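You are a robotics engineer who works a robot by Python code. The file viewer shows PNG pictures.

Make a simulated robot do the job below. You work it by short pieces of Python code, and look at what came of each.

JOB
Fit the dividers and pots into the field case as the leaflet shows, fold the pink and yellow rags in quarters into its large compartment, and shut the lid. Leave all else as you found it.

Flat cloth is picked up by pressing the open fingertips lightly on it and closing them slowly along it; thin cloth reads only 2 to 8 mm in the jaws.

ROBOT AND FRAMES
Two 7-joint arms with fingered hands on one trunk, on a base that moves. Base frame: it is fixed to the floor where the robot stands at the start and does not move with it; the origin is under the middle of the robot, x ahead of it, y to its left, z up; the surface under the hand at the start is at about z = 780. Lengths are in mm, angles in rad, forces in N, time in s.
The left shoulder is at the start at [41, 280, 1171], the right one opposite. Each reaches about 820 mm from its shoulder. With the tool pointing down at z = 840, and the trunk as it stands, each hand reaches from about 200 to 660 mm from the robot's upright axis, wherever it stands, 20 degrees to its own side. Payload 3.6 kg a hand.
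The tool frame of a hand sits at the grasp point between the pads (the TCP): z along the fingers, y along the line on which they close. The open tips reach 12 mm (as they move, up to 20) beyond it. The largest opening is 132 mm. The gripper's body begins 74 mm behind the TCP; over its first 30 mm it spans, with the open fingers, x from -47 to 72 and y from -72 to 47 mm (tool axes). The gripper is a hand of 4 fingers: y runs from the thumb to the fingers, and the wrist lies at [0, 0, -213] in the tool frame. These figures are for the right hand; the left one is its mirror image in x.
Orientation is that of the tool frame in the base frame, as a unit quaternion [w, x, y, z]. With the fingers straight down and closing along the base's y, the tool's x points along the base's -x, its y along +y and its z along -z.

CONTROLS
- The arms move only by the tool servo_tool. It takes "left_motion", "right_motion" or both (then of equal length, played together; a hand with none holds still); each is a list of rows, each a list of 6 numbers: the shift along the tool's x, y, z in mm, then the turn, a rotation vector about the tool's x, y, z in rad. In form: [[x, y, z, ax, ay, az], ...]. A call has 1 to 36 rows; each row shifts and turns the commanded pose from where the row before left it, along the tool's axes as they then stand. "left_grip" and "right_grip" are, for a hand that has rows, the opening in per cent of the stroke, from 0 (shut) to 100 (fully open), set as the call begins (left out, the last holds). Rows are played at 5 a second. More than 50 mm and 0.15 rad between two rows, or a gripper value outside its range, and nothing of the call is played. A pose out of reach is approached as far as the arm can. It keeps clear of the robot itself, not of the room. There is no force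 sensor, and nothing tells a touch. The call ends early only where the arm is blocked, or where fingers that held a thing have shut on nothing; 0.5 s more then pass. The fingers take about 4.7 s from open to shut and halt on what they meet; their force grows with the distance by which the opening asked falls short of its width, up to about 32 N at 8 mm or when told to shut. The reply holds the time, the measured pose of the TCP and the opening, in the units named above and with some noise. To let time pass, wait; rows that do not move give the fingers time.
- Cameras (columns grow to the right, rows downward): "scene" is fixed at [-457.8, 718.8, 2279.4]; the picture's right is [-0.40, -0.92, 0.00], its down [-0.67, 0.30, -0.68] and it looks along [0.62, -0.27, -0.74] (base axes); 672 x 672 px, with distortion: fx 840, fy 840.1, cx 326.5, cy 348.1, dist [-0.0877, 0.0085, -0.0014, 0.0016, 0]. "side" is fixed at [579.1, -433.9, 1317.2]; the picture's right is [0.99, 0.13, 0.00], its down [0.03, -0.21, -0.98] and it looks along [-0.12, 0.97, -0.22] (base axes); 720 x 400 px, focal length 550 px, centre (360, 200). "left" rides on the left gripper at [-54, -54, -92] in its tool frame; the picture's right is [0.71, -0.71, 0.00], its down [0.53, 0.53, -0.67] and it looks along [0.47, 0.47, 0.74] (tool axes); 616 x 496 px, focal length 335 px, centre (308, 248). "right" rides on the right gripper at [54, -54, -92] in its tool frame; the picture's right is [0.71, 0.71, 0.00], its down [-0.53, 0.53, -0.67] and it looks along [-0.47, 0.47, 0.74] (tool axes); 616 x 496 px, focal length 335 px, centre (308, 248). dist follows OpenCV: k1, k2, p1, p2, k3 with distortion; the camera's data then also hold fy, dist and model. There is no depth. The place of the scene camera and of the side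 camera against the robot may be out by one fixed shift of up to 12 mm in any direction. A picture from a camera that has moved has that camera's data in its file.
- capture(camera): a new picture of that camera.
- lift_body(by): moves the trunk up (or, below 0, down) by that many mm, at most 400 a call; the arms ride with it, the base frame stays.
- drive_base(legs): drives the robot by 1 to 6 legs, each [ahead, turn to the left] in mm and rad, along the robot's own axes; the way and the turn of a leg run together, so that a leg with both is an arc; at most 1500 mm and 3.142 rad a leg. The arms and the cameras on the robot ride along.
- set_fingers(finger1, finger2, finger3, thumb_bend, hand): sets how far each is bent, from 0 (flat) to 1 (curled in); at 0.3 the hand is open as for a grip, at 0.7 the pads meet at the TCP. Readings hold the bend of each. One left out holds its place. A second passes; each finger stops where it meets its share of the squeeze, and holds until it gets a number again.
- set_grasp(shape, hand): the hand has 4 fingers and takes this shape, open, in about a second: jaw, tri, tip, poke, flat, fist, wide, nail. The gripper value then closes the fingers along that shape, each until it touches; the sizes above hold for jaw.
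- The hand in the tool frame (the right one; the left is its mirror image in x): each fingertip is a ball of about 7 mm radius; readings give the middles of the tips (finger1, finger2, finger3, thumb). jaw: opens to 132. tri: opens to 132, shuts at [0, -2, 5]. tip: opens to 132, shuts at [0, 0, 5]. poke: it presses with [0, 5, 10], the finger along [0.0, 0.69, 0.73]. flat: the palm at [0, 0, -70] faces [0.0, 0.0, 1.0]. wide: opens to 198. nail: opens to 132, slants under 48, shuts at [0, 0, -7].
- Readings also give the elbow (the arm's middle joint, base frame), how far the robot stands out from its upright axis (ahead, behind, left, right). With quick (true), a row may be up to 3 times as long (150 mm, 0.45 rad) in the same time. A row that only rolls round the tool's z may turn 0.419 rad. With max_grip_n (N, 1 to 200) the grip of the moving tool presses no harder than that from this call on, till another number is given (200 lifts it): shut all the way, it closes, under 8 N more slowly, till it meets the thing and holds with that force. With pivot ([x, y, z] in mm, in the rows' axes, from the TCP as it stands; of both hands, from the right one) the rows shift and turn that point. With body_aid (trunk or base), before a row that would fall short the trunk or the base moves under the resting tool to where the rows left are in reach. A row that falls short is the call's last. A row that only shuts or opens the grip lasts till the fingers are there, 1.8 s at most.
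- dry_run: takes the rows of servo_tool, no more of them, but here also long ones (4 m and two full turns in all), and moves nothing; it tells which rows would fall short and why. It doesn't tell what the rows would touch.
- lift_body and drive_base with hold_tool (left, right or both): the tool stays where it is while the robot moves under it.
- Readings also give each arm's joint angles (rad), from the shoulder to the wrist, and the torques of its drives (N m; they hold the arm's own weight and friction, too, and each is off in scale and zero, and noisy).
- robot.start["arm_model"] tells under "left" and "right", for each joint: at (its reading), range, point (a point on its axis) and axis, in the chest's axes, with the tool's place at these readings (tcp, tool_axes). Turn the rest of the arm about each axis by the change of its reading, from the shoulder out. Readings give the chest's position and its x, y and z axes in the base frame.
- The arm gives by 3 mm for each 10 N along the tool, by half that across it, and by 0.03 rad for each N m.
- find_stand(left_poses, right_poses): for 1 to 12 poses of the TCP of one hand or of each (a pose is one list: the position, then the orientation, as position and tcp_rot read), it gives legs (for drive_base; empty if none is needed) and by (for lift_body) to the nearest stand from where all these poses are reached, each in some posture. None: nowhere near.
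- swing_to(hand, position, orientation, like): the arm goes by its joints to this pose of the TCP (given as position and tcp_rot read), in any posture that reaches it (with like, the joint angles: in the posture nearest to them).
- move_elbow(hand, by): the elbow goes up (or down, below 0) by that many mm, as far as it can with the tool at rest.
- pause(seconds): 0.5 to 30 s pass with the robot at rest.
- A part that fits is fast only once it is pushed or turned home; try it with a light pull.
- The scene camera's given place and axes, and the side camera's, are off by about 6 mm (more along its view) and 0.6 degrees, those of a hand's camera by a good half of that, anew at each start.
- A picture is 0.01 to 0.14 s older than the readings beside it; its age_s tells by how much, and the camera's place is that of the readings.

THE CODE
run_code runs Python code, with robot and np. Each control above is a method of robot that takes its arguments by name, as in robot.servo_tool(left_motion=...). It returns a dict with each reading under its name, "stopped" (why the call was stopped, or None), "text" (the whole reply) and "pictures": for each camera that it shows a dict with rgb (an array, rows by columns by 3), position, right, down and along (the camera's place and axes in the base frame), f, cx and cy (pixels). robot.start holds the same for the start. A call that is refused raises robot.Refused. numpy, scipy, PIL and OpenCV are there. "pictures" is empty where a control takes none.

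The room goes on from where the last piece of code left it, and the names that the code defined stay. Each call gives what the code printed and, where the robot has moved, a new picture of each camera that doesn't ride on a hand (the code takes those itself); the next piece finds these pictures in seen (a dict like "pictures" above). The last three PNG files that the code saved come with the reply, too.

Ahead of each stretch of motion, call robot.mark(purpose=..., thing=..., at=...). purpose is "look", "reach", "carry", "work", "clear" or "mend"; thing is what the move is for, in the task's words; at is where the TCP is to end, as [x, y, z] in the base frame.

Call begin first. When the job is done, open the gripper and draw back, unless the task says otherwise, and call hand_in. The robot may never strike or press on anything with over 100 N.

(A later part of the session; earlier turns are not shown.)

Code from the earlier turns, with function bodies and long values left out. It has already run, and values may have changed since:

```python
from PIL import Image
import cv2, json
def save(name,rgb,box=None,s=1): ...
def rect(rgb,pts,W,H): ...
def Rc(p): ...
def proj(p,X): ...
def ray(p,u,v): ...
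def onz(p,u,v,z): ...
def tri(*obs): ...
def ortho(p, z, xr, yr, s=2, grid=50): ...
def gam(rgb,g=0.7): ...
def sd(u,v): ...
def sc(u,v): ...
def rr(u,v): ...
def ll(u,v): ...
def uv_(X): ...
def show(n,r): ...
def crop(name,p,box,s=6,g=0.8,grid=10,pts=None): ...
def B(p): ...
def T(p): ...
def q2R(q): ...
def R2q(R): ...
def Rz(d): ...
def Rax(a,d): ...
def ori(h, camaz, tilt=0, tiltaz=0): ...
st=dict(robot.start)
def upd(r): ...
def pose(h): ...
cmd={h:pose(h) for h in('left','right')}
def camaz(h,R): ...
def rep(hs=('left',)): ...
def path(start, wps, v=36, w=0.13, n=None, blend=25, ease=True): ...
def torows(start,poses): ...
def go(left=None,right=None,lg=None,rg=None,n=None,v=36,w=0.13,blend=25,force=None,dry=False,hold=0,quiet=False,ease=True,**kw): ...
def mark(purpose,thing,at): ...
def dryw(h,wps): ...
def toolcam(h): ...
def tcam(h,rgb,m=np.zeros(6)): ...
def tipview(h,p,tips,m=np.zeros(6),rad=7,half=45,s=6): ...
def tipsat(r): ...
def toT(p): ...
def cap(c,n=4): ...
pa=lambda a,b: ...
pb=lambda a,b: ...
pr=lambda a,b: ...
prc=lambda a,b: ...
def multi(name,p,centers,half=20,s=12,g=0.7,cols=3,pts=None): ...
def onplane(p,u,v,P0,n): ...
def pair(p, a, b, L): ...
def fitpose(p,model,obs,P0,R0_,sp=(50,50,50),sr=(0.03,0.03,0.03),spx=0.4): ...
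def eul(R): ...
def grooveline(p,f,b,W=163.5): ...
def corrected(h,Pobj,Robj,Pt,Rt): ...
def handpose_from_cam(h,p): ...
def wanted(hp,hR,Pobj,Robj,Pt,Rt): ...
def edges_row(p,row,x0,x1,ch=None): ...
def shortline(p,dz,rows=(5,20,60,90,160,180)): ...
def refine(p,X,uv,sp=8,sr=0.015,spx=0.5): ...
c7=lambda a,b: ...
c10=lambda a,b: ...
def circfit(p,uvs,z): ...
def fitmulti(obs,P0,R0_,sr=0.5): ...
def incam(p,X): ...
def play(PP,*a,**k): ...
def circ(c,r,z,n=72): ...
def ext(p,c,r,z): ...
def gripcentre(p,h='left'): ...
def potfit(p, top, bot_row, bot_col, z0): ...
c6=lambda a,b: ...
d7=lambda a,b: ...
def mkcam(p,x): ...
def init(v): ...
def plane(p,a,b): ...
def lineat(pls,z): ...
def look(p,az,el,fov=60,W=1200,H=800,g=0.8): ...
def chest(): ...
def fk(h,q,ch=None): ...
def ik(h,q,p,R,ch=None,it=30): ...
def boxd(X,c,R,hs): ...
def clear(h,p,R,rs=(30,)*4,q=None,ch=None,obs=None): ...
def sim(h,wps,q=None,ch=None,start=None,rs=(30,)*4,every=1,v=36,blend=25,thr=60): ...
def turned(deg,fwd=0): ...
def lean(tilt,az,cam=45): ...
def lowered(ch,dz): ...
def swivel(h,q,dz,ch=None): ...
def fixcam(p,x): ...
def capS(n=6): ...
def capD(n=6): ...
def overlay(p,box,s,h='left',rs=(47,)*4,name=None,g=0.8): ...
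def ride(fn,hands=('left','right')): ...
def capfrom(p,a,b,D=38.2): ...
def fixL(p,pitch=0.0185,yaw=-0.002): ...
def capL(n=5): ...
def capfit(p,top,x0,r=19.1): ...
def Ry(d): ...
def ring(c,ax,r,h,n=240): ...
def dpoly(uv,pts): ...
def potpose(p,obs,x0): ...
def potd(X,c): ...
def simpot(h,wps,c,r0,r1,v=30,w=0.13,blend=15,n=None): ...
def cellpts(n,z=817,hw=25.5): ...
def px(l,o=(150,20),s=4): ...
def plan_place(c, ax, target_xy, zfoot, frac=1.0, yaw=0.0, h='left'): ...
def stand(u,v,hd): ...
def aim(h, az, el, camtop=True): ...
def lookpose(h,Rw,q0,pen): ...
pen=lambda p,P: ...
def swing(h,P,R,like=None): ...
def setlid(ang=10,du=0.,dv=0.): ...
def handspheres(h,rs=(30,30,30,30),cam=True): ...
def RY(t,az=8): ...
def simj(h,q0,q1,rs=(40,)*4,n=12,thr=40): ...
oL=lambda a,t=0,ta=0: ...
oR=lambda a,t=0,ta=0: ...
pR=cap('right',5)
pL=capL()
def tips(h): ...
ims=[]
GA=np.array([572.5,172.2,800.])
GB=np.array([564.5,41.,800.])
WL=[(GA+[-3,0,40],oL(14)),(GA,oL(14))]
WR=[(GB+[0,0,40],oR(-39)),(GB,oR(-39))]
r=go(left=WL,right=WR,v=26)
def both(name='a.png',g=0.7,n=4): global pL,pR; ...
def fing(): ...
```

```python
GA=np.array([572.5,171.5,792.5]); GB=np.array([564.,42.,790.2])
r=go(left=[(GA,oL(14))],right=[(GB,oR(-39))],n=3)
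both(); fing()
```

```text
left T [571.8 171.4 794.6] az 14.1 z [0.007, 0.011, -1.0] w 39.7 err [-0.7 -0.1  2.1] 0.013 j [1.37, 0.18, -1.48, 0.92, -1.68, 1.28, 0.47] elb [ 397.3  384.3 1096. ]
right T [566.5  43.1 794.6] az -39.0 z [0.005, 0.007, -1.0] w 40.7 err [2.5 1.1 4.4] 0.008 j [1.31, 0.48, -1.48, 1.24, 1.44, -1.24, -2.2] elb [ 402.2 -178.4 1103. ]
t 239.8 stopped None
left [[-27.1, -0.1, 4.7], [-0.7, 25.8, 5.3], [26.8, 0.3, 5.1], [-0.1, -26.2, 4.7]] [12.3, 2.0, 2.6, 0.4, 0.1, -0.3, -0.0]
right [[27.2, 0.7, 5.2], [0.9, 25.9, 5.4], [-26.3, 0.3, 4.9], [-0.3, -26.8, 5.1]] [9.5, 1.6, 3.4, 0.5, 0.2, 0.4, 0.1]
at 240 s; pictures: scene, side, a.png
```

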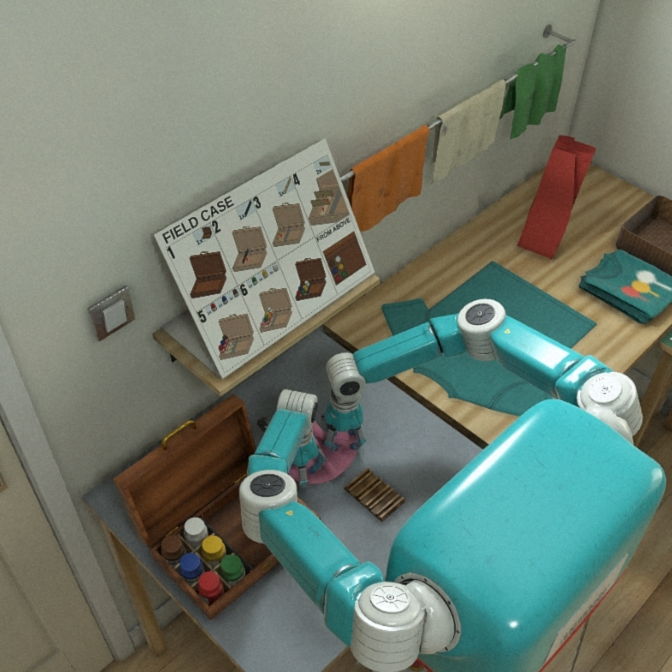

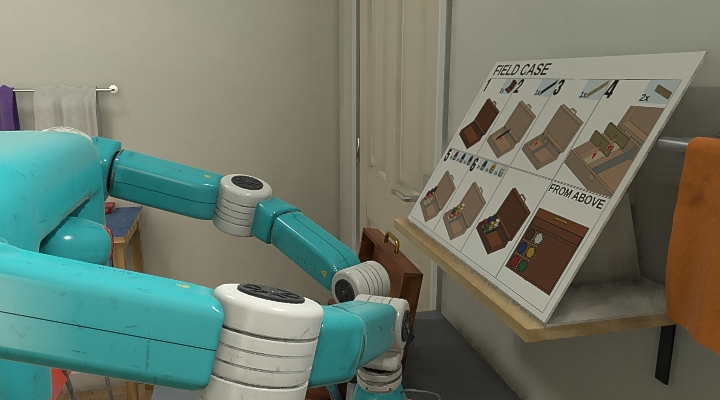

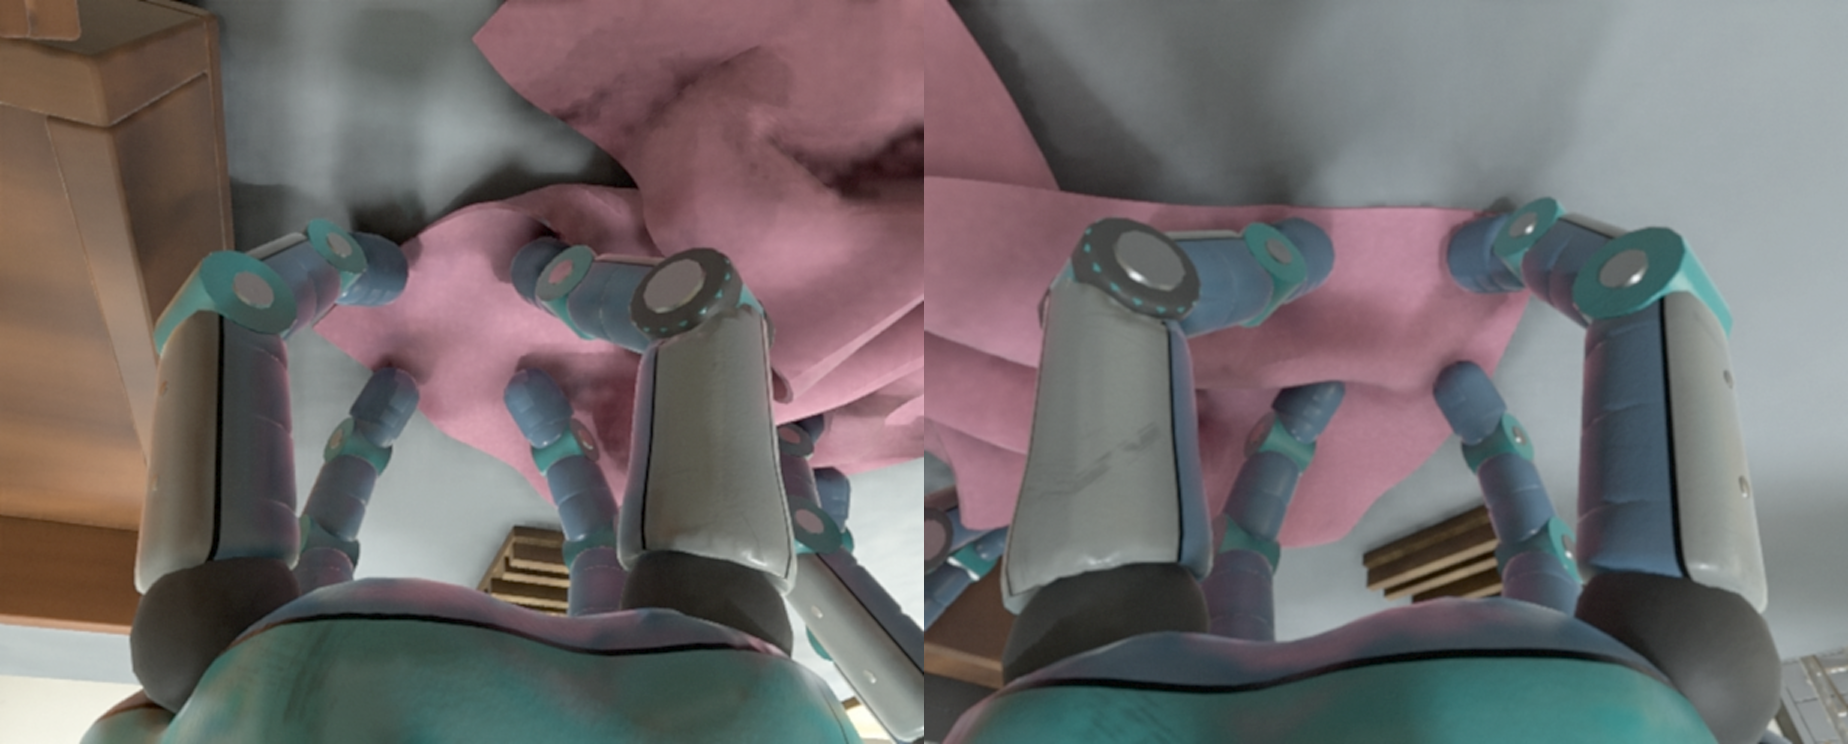

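```python
mark('work','pink rag',GA)
r=go(left=[cmd['left']],right=[cmd['right']],n=8,lg=0,rg=0,force=30)
both(); fing()
```

```text
left T [571.8 170.3 795.6] az 14.1 z [0.009, 0.01, -1.0] w 0.6 err [-0.7 -1.2  3.1] 0.014 j [1.37, 0.18, -1.48, 0.92, -1.68, 1.28, 0.47] elb [ 397.9  385.3 1097. ]
right T [566.2  43.8 795.1] az -39.0 z [0.004, 0.008, -1.0] w 4.4 err [2.2 1.8 4.9] 0.009 j [1.31, 0.49, -1.48, 1.25, 1.44, -1.24, -2.2] elb [ 403.4 -178.7 1102.8]
t 243.5 stopped None
left [[-7.7, 0.3, 5.5], [-0.4, 8.7, 5.2], [5.3, -0.9, 5.1], [-0.1, -6.6, 5.6]] [11.5, 3.1, 1.8, 0.2, -0.1, -0.1, 0.0]
right [[7.3, -1.0, 5.2], [0.5, 10.1, 5.1], [-8.6, 0.2, 4.7], [0.3, -8.9, 5.3]] [9.2, 2.2, 3.1, 0.7, 0.1, -0.0, 0.2]
at 244 s; pictures: scene, side, a.png
```

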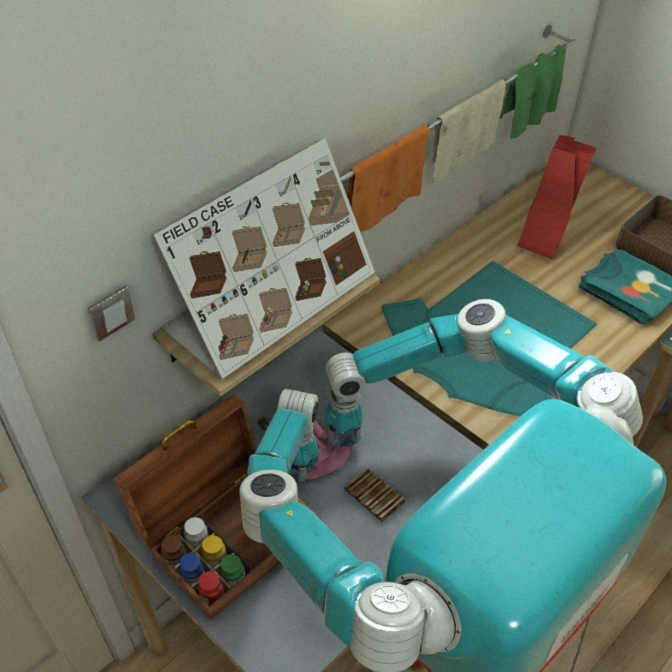

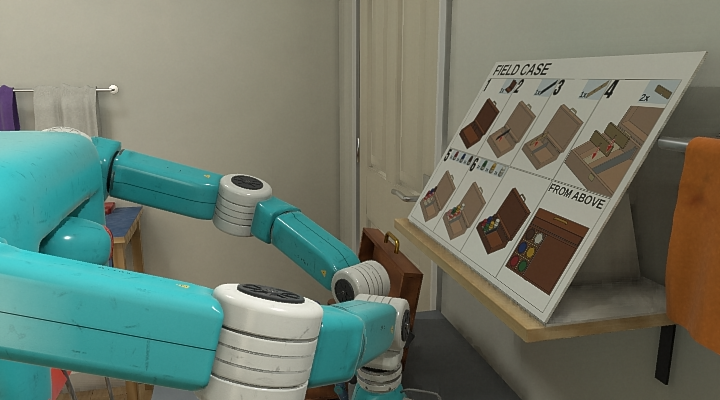

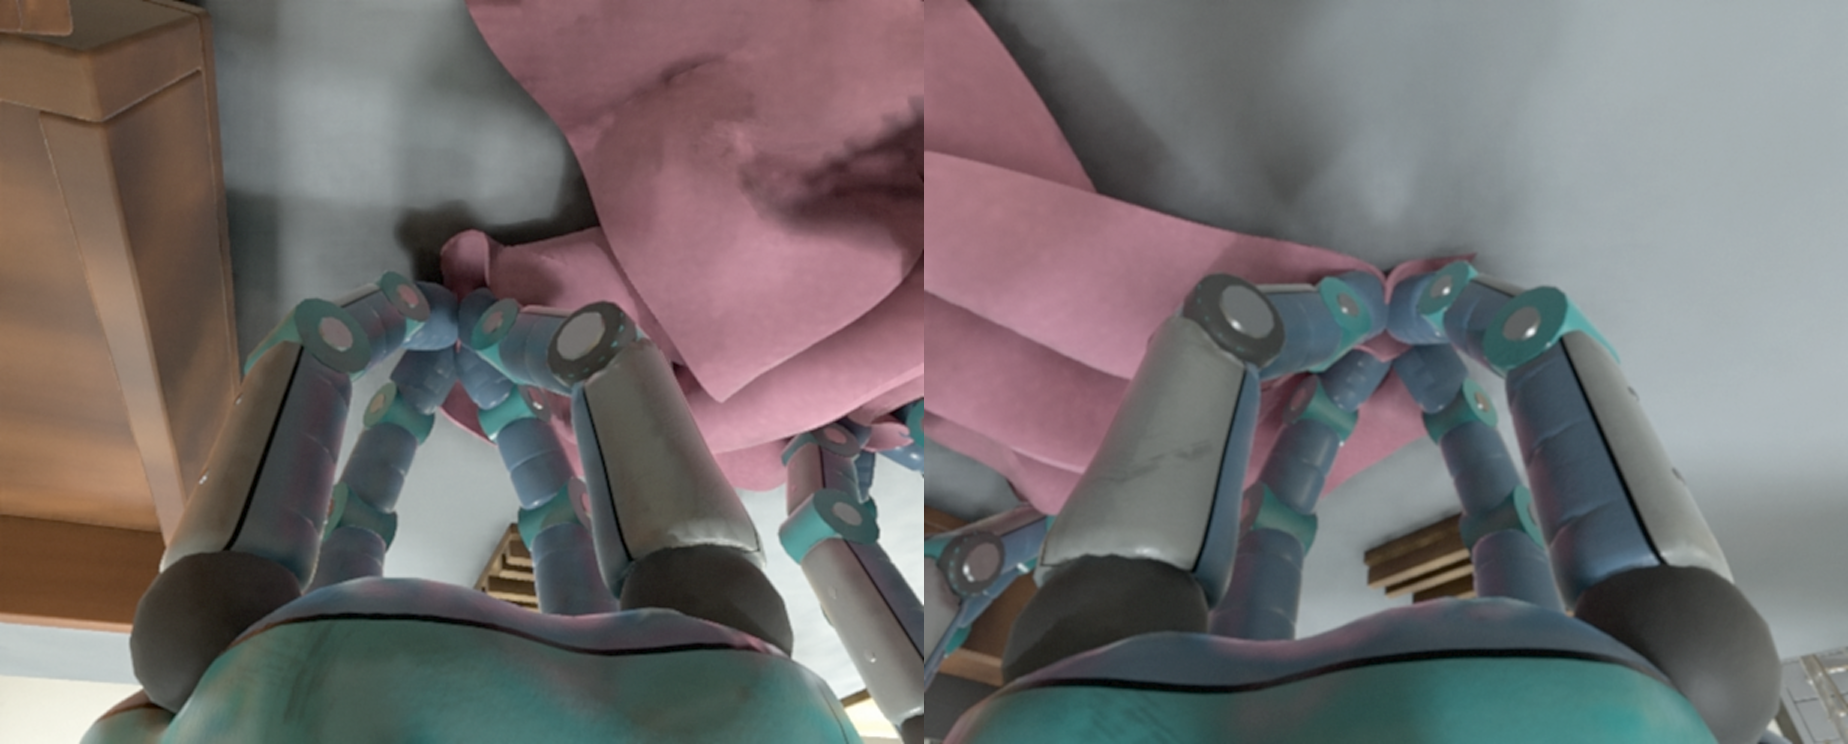

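```python
pL=capL(8); pR=cap('right',8)
Image.fromarray(np.hstack([crop(None,pL,(240,130,400,320),5,0.55),crop(None,pR,(240,130,400,320),5,0.55)])).save('a.png')
Image.fromarray(crop(None,pR,(0,200,260,440),4,0.6)).save('b.png')
crop('c.png',capS(),(270,390,390,500),8,0.7);
print(st['text'])
```

```text
time_s: 243.5
left_position: [479.1, 355.6, 795.6]
left_tcp_rot: [0.006, -0.637, 0.771, 0.003]
left_gripper_width: 0.6
left_shape: jaw
left_bend: [0.69, 0.69, 0.71, 0.7]
left_fingertips: [[-7.7, 0.3, 5.5], [-0.4, 8.7, 5.2], [5.3, -0.9, 5.1], [-0.1, -6.6, 5.6]]
left_joint angles: [1.368, 0.185, -1.475, 0.923, -1.677, 1.278, 0.469]
left_joint torques: [11.46, 3.13, 1.82, 0.15, -0.11, -0.08, 0.01]
left_elbow: [242.1, 498.1, 1097.0]
right_position: [517.1, 234.8, 795.1]
right_tcp_rot: [-0.004, 0.848, -0.53, -0.002]
right_gripper_width: 4.4
right_shape: jaw
right_bend: [0.7, 0.68, 0.69, 0.69]
right_fingertips: [[7.3, -1.0, 5.2], [0.5, 10.1, 5.1], [-8.6, 0.2, 4.7], [0.3, -8.9, 5.3]]
right_joint angles: [1.306, 0.487, -1.484, 1.248, 1.443, -1.243, -2.204]
right_joint torques: [9.21, 2.24, 3.08, 0.71, 0.11, -0.02, 0.17]
right_elbow: [440.2, -29.9, 1102.8]
left joints allow a turn about the tool's z of: [3.316, -2.618]
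right joints allow a turn about the tool's z of: [5.236, -0.698]
trunk travel left (down, up): [-440.0, 236.0]
robot x, y, heading: [1.4, 158.3, 0.357]
stands out: [620.0, 260.0, 350.0, 400.0]
chest position: [6.3, 160.6, 1162.9]
chest axes: [[0.9368, 0.3489, -0.0238], [-0.349, 0.9371, 0.0], [0.0223, 0.0083, 0.9997]]
at 244 s; pictures: a.png, b.png, c.png
```

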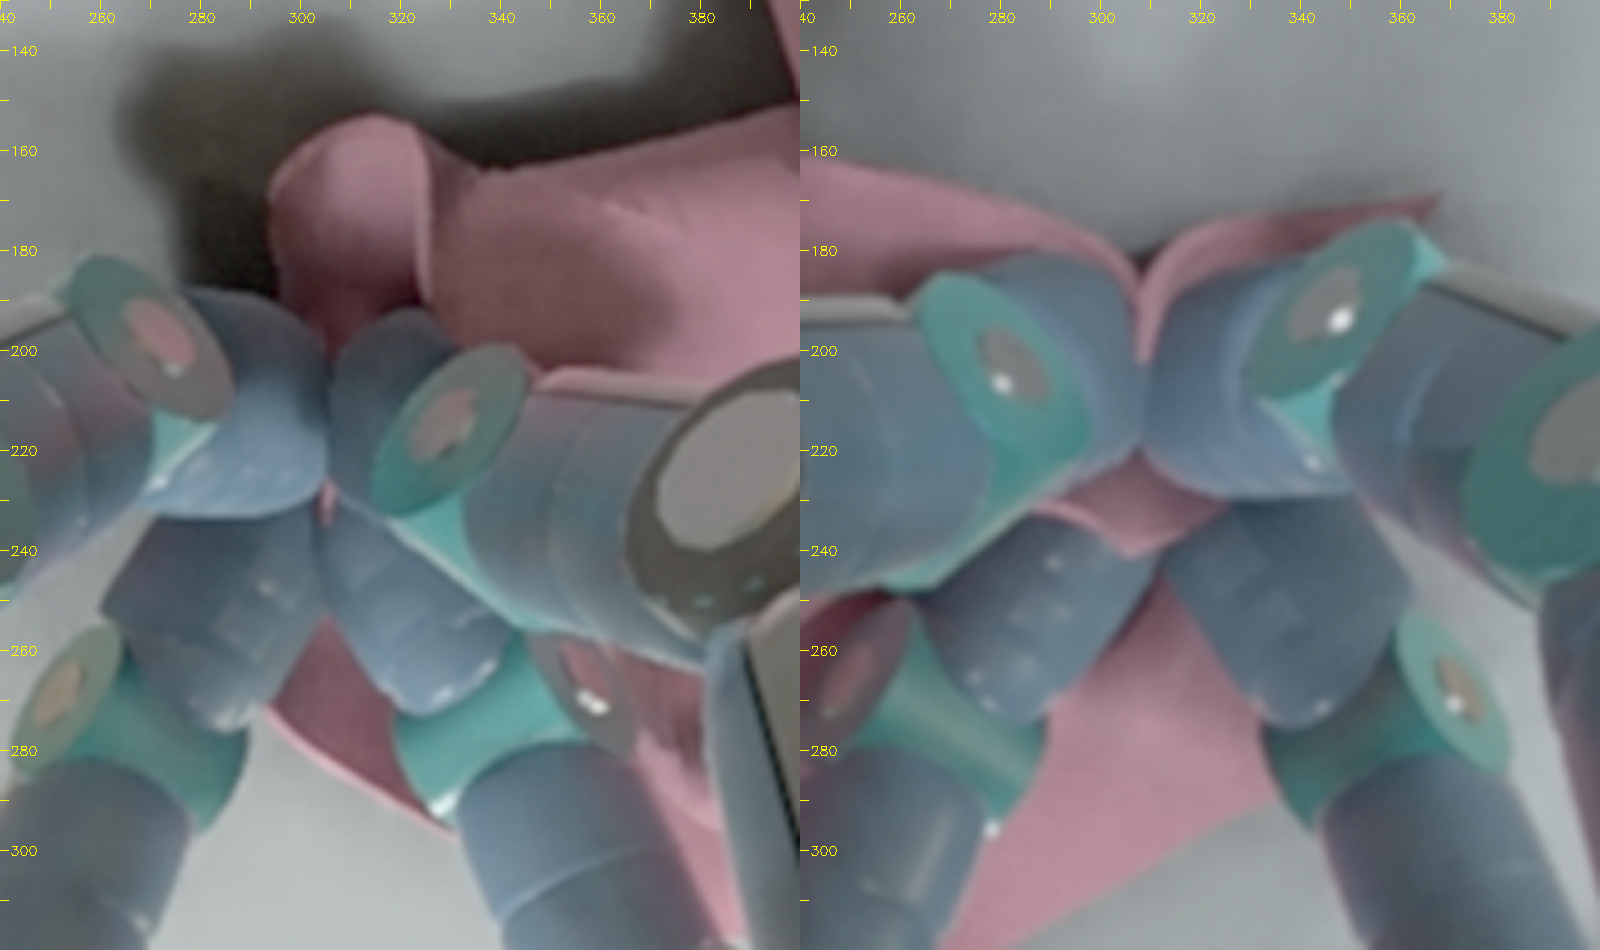

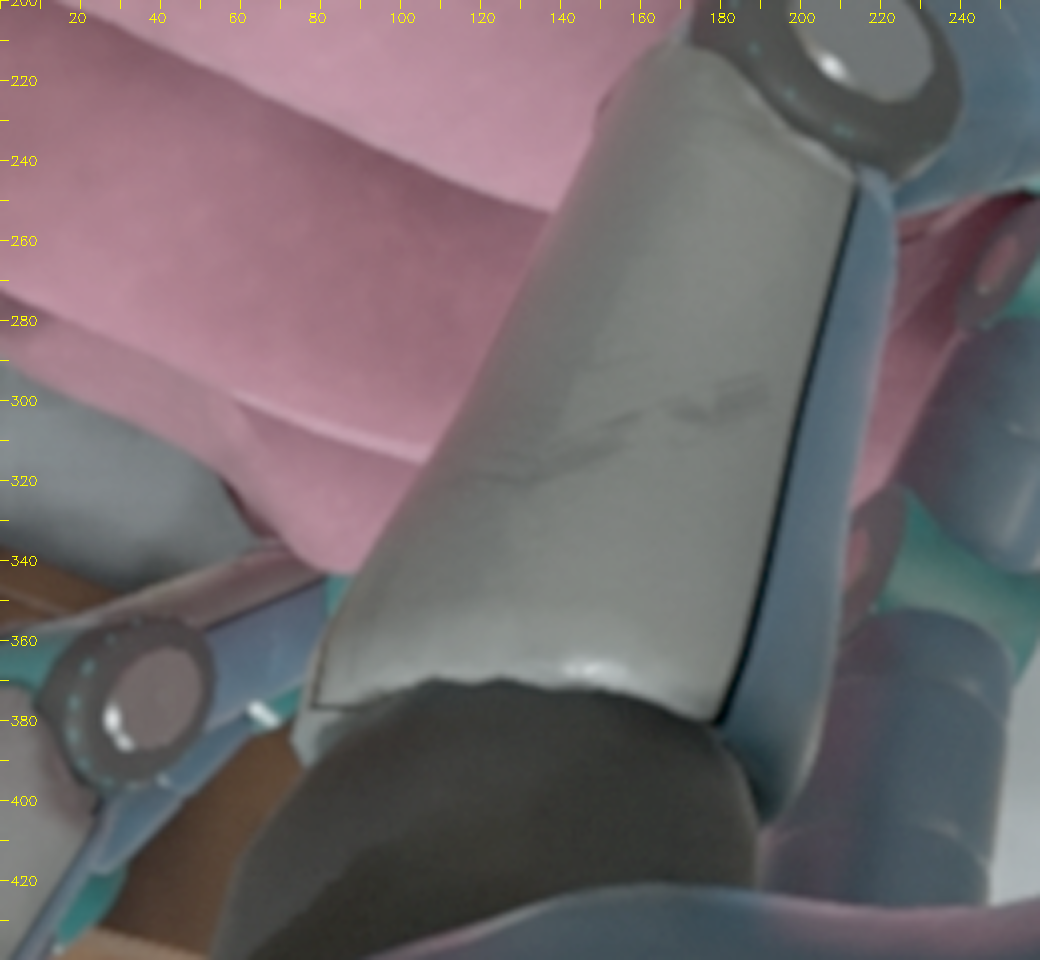

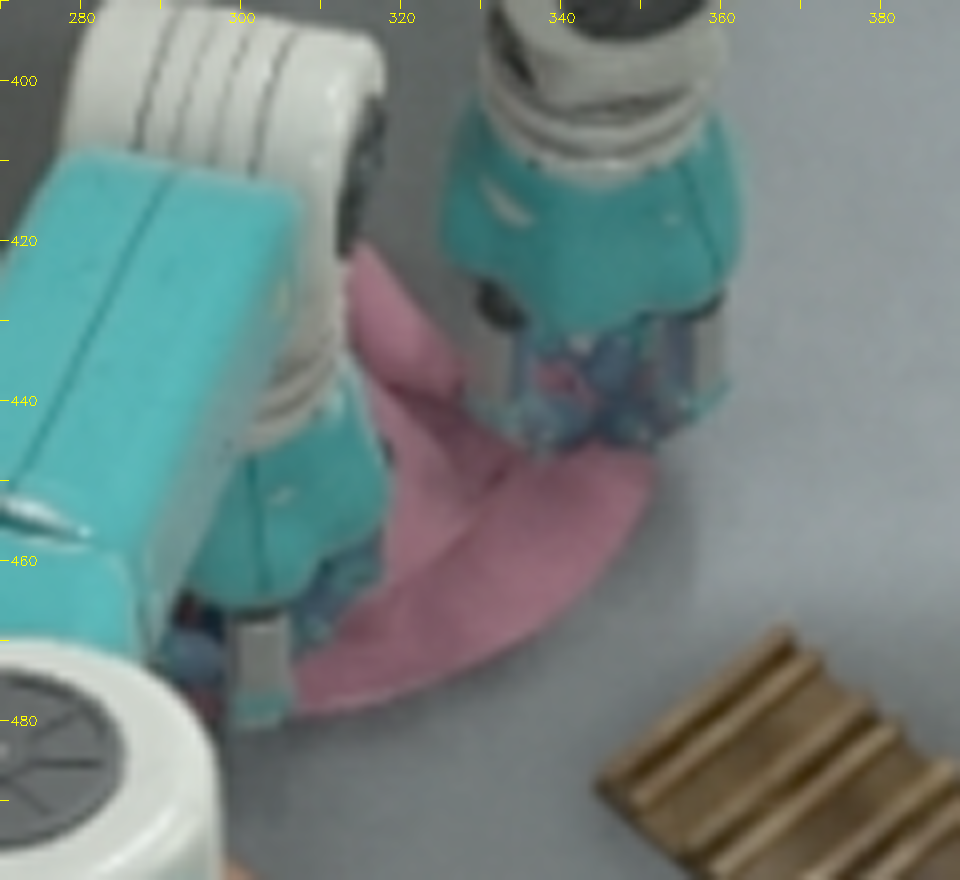

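```python
mark('carry','pink rag',(500,110,1060))
r=go(left=[(np.array([565,171,845.]),oL(14))],right=[(np.array([558,40,843.]),oR(-39))],v=14)
both(); fing()
```

```text
left T [563.8 170.8 844.5] az 14.1 z [0.006, 0.008, -1.0] w 0.6 err [-1.2 -0.2 -0.5] 0.010 j [1.44, 0.27, -1.44, 1.09, -1.65, 1.35, 0.56] elb [ 406.7  404.3 1125. ]
right T [559.8  41.3 845.5] az -39.0 z [0.002, 0.007, -1.0] w 4.4 err [1.8 1.3 2.5] 0.007 j [1.38, 0.57, -1.46, 1.38, 1.5, -1.31, -2.14] elb [ 405.9 -194.6 1134.9]
t 244.9 stopped None
left [[-7.7, 0.3, 5.5], [-0.4, 8.7, 5.2], [5.3, -0.9, 5.1], [-0.1, -6.6, 5.6]] [14.9, 3.4, 4.1, 0.1, 0.0, 0.0, 0.0]
right [[7.3, -1.0, 5.2], [0.5, 10.1, 5.1], [-8.6, 0.2, 4.7], [0.3, -8.9, 5.3]] [11.0, 2.8, 4.5, 0.2, 0.1, -0.1, 0.1]
at 246 s; pictures: scene, side, a.png
```

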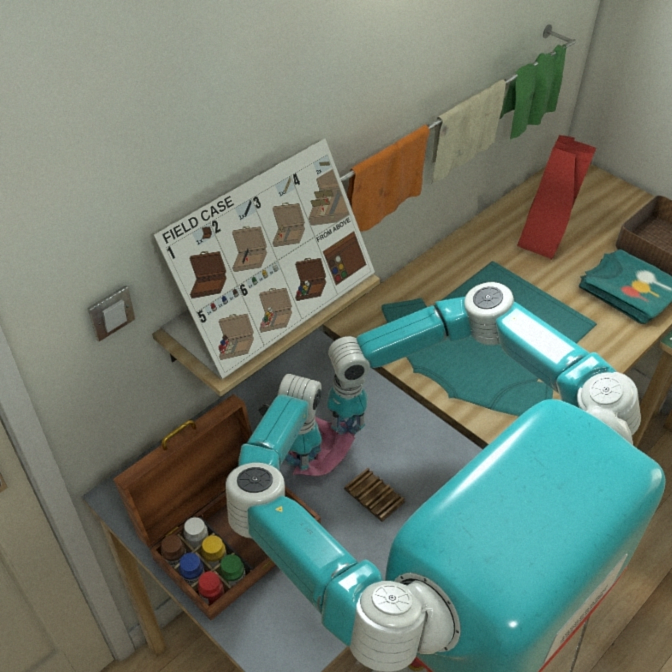

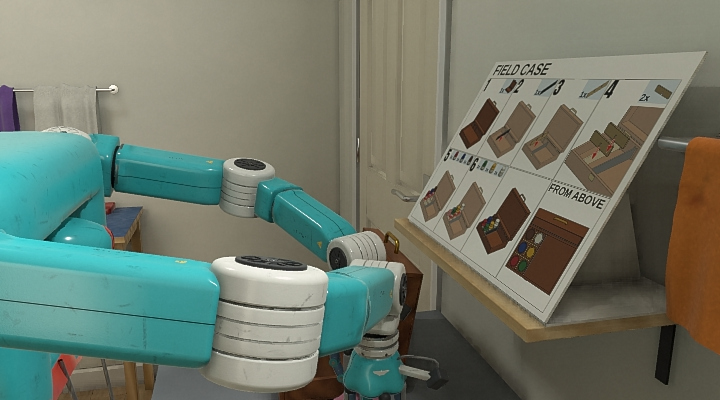

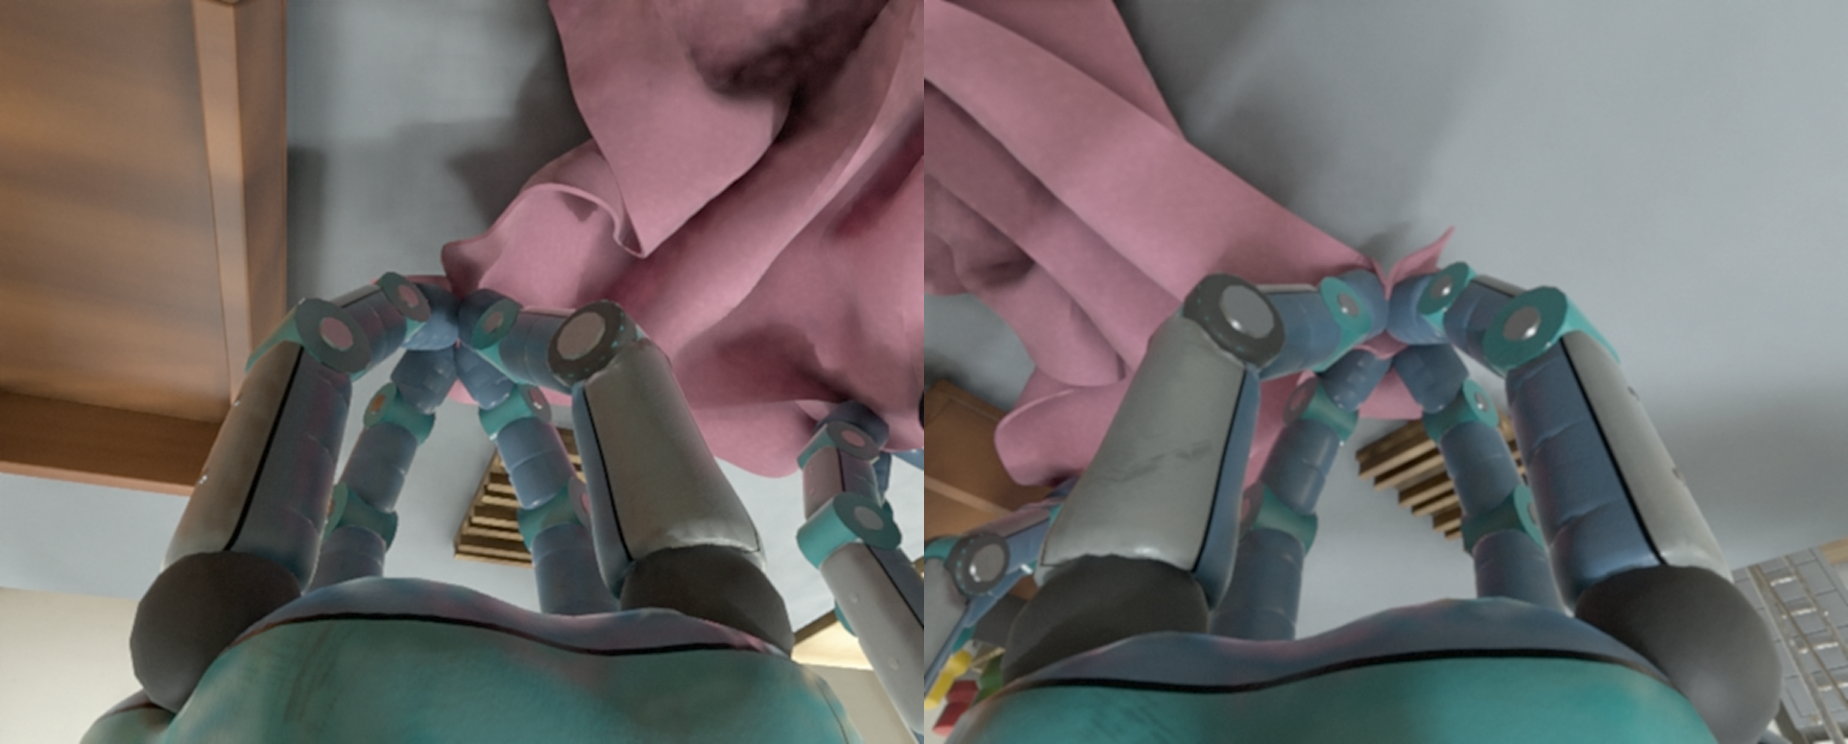

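```python
WL=[(np.array([540,180,930.]),oL(22)),(np.array([525,200,1020.]),oL(36)),(np.array([500,215,1075.]),oL(45))]
WR=[(np.array([538,38,928.]),oR(-50)),(np.array([523,45,1018.]),oR(-66)),(np.array([498,50,1073.]),oR(-75))]
ql=sim('left',WL,rs=(8,)*4,thr=40); qr=sim('right',WR,rs=(8,)*4,thr=40)
r=go(left=WL,right=WR,dry=True,v=28)
```

```text
0 [560. 173. 862.] elb [ 409.  412. 1133.] q [1.45, 0.31, -1.43, 1.14, -1.63, 1.37, 0.6] e0.000 {'lidP': (37, 'hand49'), 'lidR': (20, 'hand49'), 'lidT': (31, 'hand49')}
1 [550. 176. 895.] elb [ 411.  426. 1152.] q [1.49, 0.37, -1.4, 1.25, -1.6, 1.42, 0.71] e0.000 {'lidR': (22, 'hand49'), 'lidT': (22, 'hand49')}
2 [541. 180. 928.] elb [ 412.  438. 1171.] q [1.54, 0.42, -1.37, 1.34, -1.57, 1.47, 0.8] e0.000 {'shelf': (34, 'hand49'), 'lidR': (37, 'hand49'), 'lidT': (37, 'hand49')}
3 [535. 187. 962.] elb [ 412.  449. 1190.] q [1.58, 0.47, -1.34, 1.4, -1.53, 1.51, 0.92] e0.000 {'shelf': (30, 'hand49')}
4 [529. 195. 996.] elb [ 410.  458. 1209.] q [1.62, 0.52, -1.3, 1.45, -1.48, 1.56, 1.02] e0.000 {}
5 [ 520.  202. 1029.] elb [ 407.  468. 1227.] q [1.66, 0.56, -1.27, 1.5, -1.44, 1.61, 1.13] e0.000 {}
6 [ 507.  211. 1060.] elb [ 402.  479. 1245.] q [1.7, 0.61, -1.24, 1.56, -1.38, 1.65, 1.25] e0.000 {}
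7 [ 500.  215. 1075.] elb [ 399.  484. 1254.] q [1.72, 0.64, -1.22, 1.58, -1.36, 1.67, 1.31] e0.000 {}
0 [554.  40. 860.] elb [ 406. -199. 1143.] q [1.4, 0.59, -1.46, 1.42, 1.51, -1.33, -2.09] e0.000 {}
1 [546.  39. 893.] elb [ 406. -208. 1161.] q [1.44, 0.63, -1.43, 1.5, 1.54, -1.38, -1.98] e0.000 {}
2 [539.  39. 926.] elb [ 405. -215. 1180.] q [1.49, 0.67, -1.4, 1.56, 1.59, -1.43, -1.87] e0.000 {}
3 [533.  40. 960.] elb [ 403. -217. 1198.] q [1.54, 0.7, -1.37, 1.59, 1.63, -1.48, -1.75] e0.000 {}
4 [527.  43. 994.] elb [ 402. -218. 1217.] q [1.59, 0.72, -1.34, 1.61, 1.68, -1.52, -1.63] e0.000 {}
5 [ 519.   46. 1026.] elb [ 399. -218. 1235.] q [1.64, 0.73, -1.31, 1.63, 1.74, -1.57, -1.51] e0.000 {}
6 [ 505.   49. 1058.] elb [ 395. -219. 1253.] q [1.7, 0.75, -1.28, 1.67, 1.79, -1.61, -1.38] e0.000 {}
7 [ 498.   50. 1073.] elb [ 393. -219. 1262.] q [1.72, 0.76, -1.26, 1.68, 1.82, -1.63, -1.32] e0.000 {}
every row is in reach
left fingertips at the last pose, as now bent (base frame): [[392.0, 378.0, 1070.0], [387.0, 367.0, 1070.0], [397.0, 366.0, 1070.0], [402.0, 373.0, 1070.0]]
right fingertips at the last pose, as now bent (base frame): [[451.0, 211.0, 1070.0], [443.0, 220.0, 1070.0], [454.0, 227.0, 1070.0], [461.0, 217.0, 1070.0]]
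at 246 s; pictures: scene, side
```

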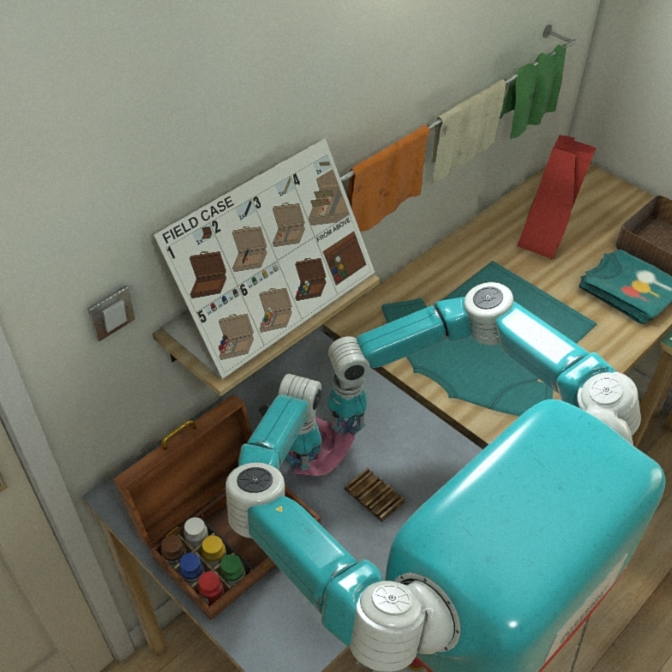

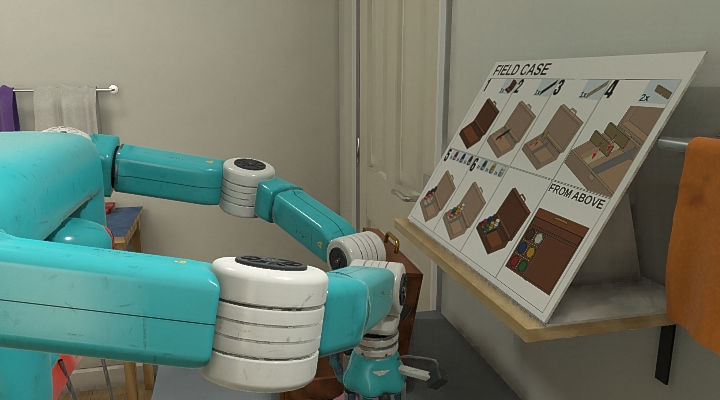

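```python
WL=[(np.array([540,175,930.]),oL(22)),(np.array([525,195,1020.]),oL(36)),(np.array([500,210,1075.]),oL(45))]
WR=[(np.array([538,38,928.]),oR(-50)),(np.array([523,50,1018.]),oR(-66)),(np.array([498,59,1073.]),oR(-75))]
r=go(left=WL,right=WR,v=24)
both(); fing()
crop('b.png',capS(),(240,300,420,520),5,0.7); crop('c.png',capD(),(250,250,500,400),5,0.7);
```

```text
left T [ 497.8  208.1 1074.4] az 44.9 z [0.001, 0.008, -1.0] w 0.6 err [-2.2 -1.9 -0.6] 0.009 j [1.74, 0.62, -1.23, 1.57, -1.35, 1.67, 1.33] elb [ 399.2  477.2 1256.9]
right T [ 499.8   59.3 1074.9] az -75.0 z [-0.0, 0.006, -1.0] w 4.4 err [1.8 0.3 1.9] 0.006 j [1.74, 0.74, -1.27, 1.66, 1.83, -1.62, -1.32] elb [ 394.4 -211.6 1265. ]
t 249.9 stopped None
left [[-7.7, 0.3, 5.5], [-0.2, 8.3, 5.7], [5.8, 0.2, 4.4], [0.5, -5.9, 4.4]] [14.1, 5.0, 4.8, -0.6, 0.1, 0.1, 0.0]
right [[7.3, -1.0, 5.2], [0.5, 10.1, 5.1], [-8.6, 0.2, 4.7], [0.0, -7.9, 5.3]] [10.0, 2.9, 4.6, -1.3, 0.0, 0.0, 0.2]
at 252 s; pictures: scene, side, a.png, b.png, c.png
```

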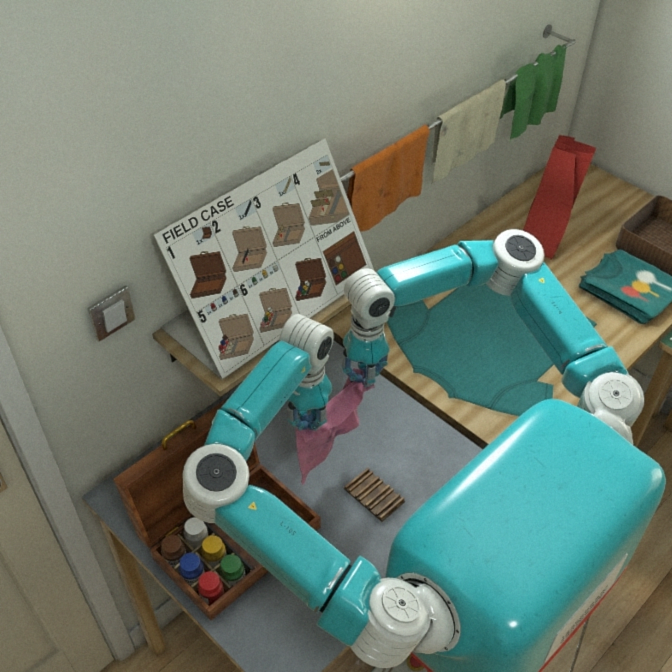

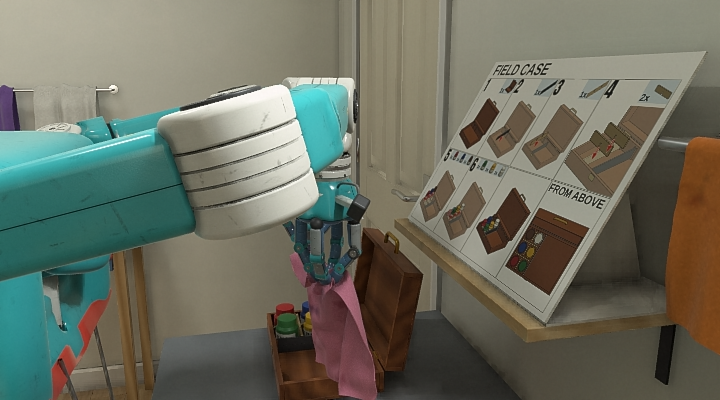

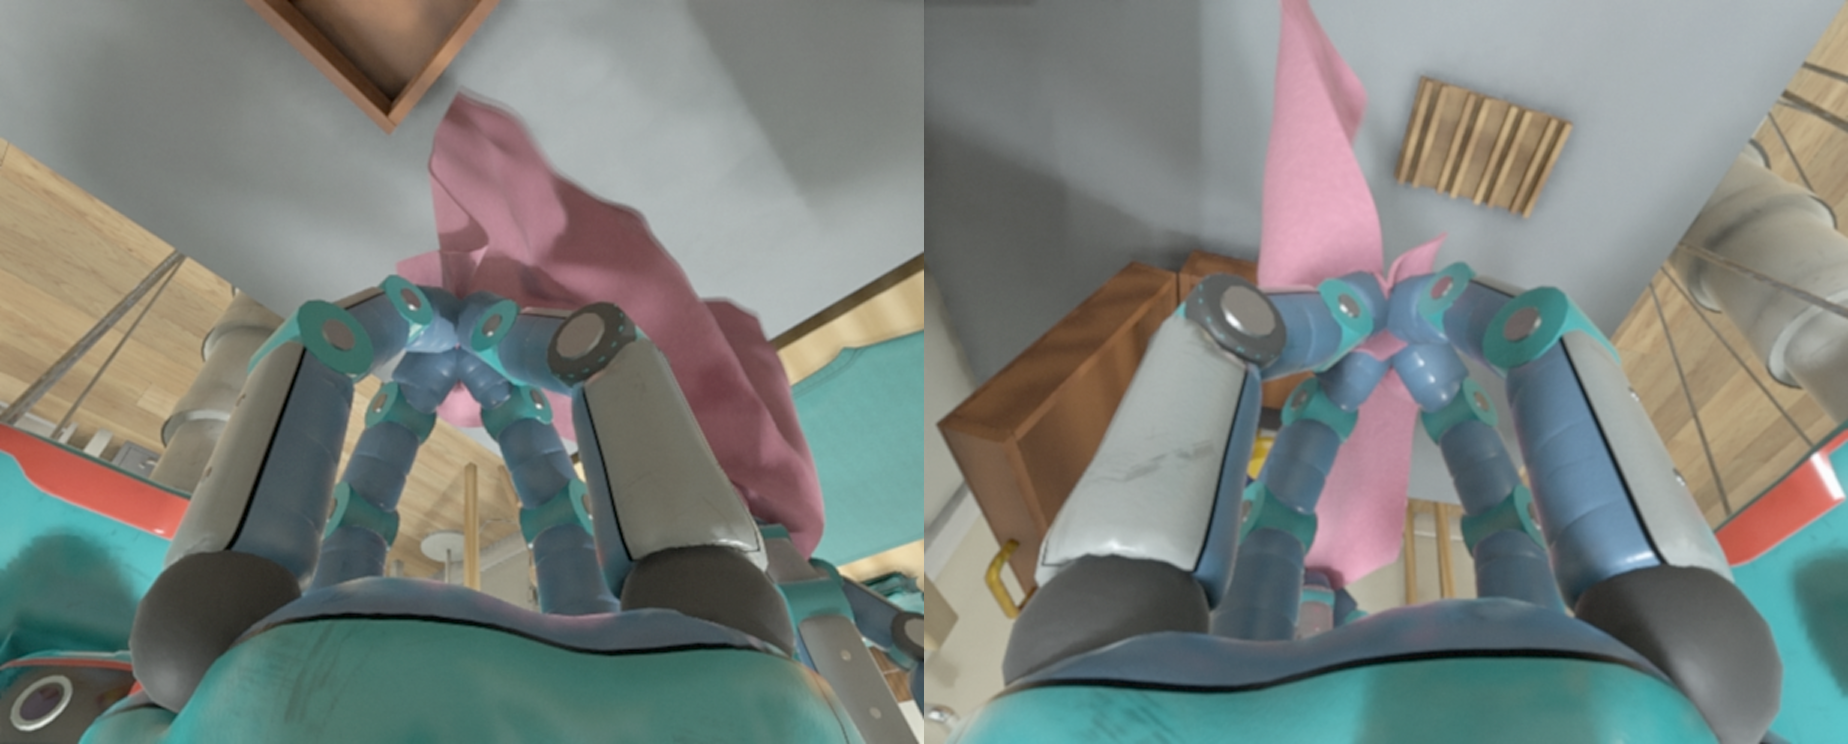

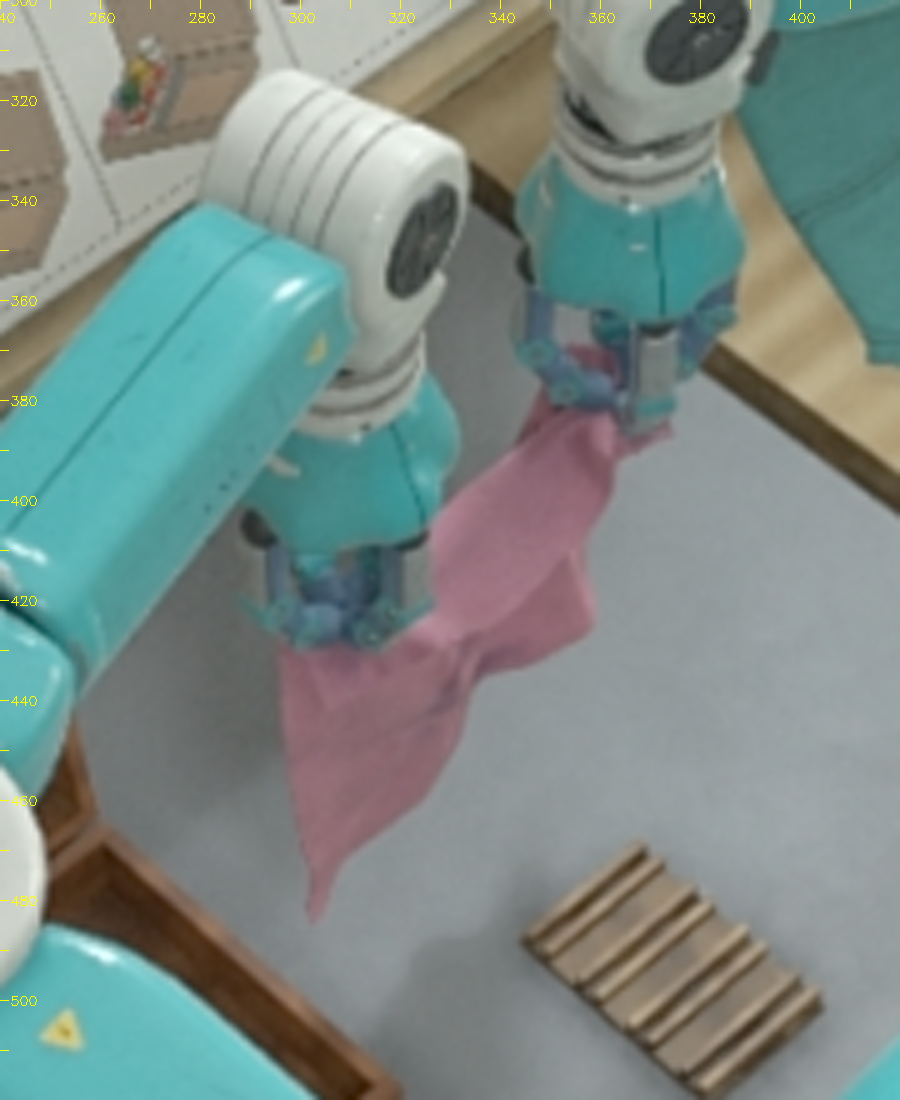

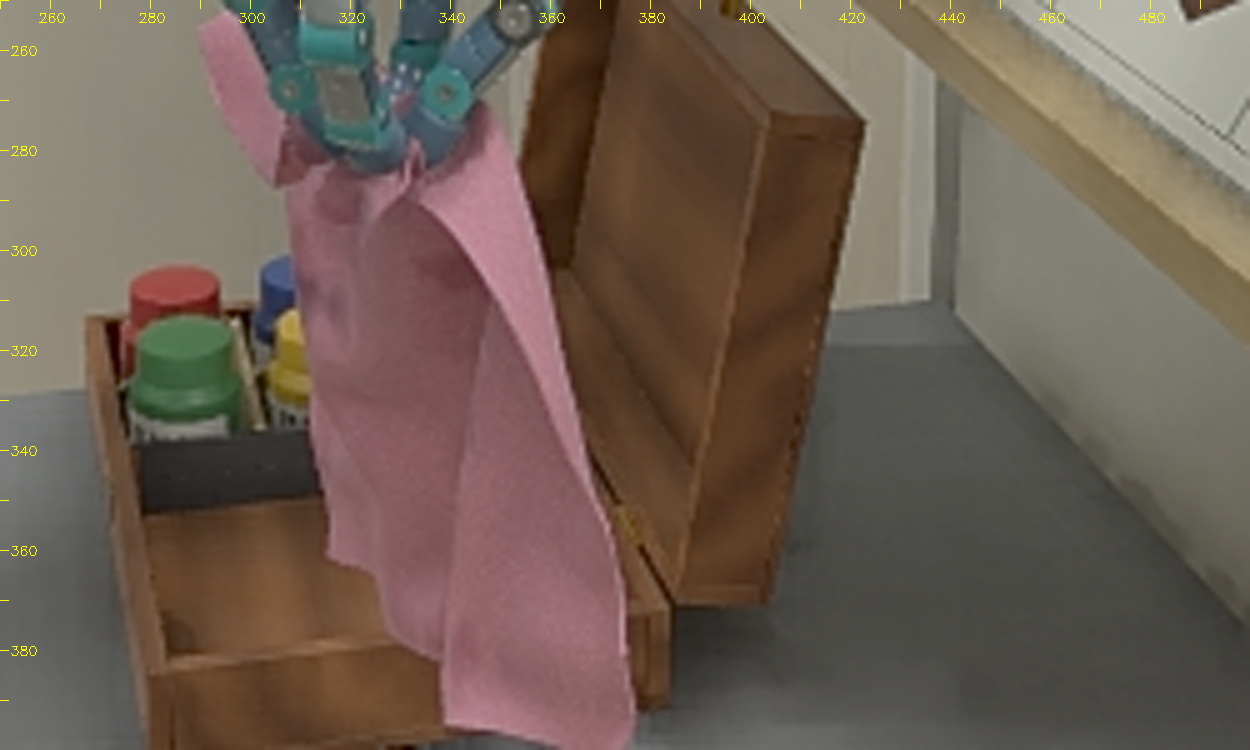

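```python
pL=capL(6); pR=cap('right',6); pS=capS(); pD=capD()
crop('a.png',pL,(240,30,600,400),3,0.7,grid=20)
crop('b.png',pR,(190,0,380,420),3,0.7,grid=20)
Image.fromarray(np.hstack([crop(None,pS,(280,350,390,500),7,0.7),crop(None,pD,(280,250,390,400),7,0.7)])).save('c.png')
```

```text
at 252 s; pictures: a.png, b.png, c.png
```

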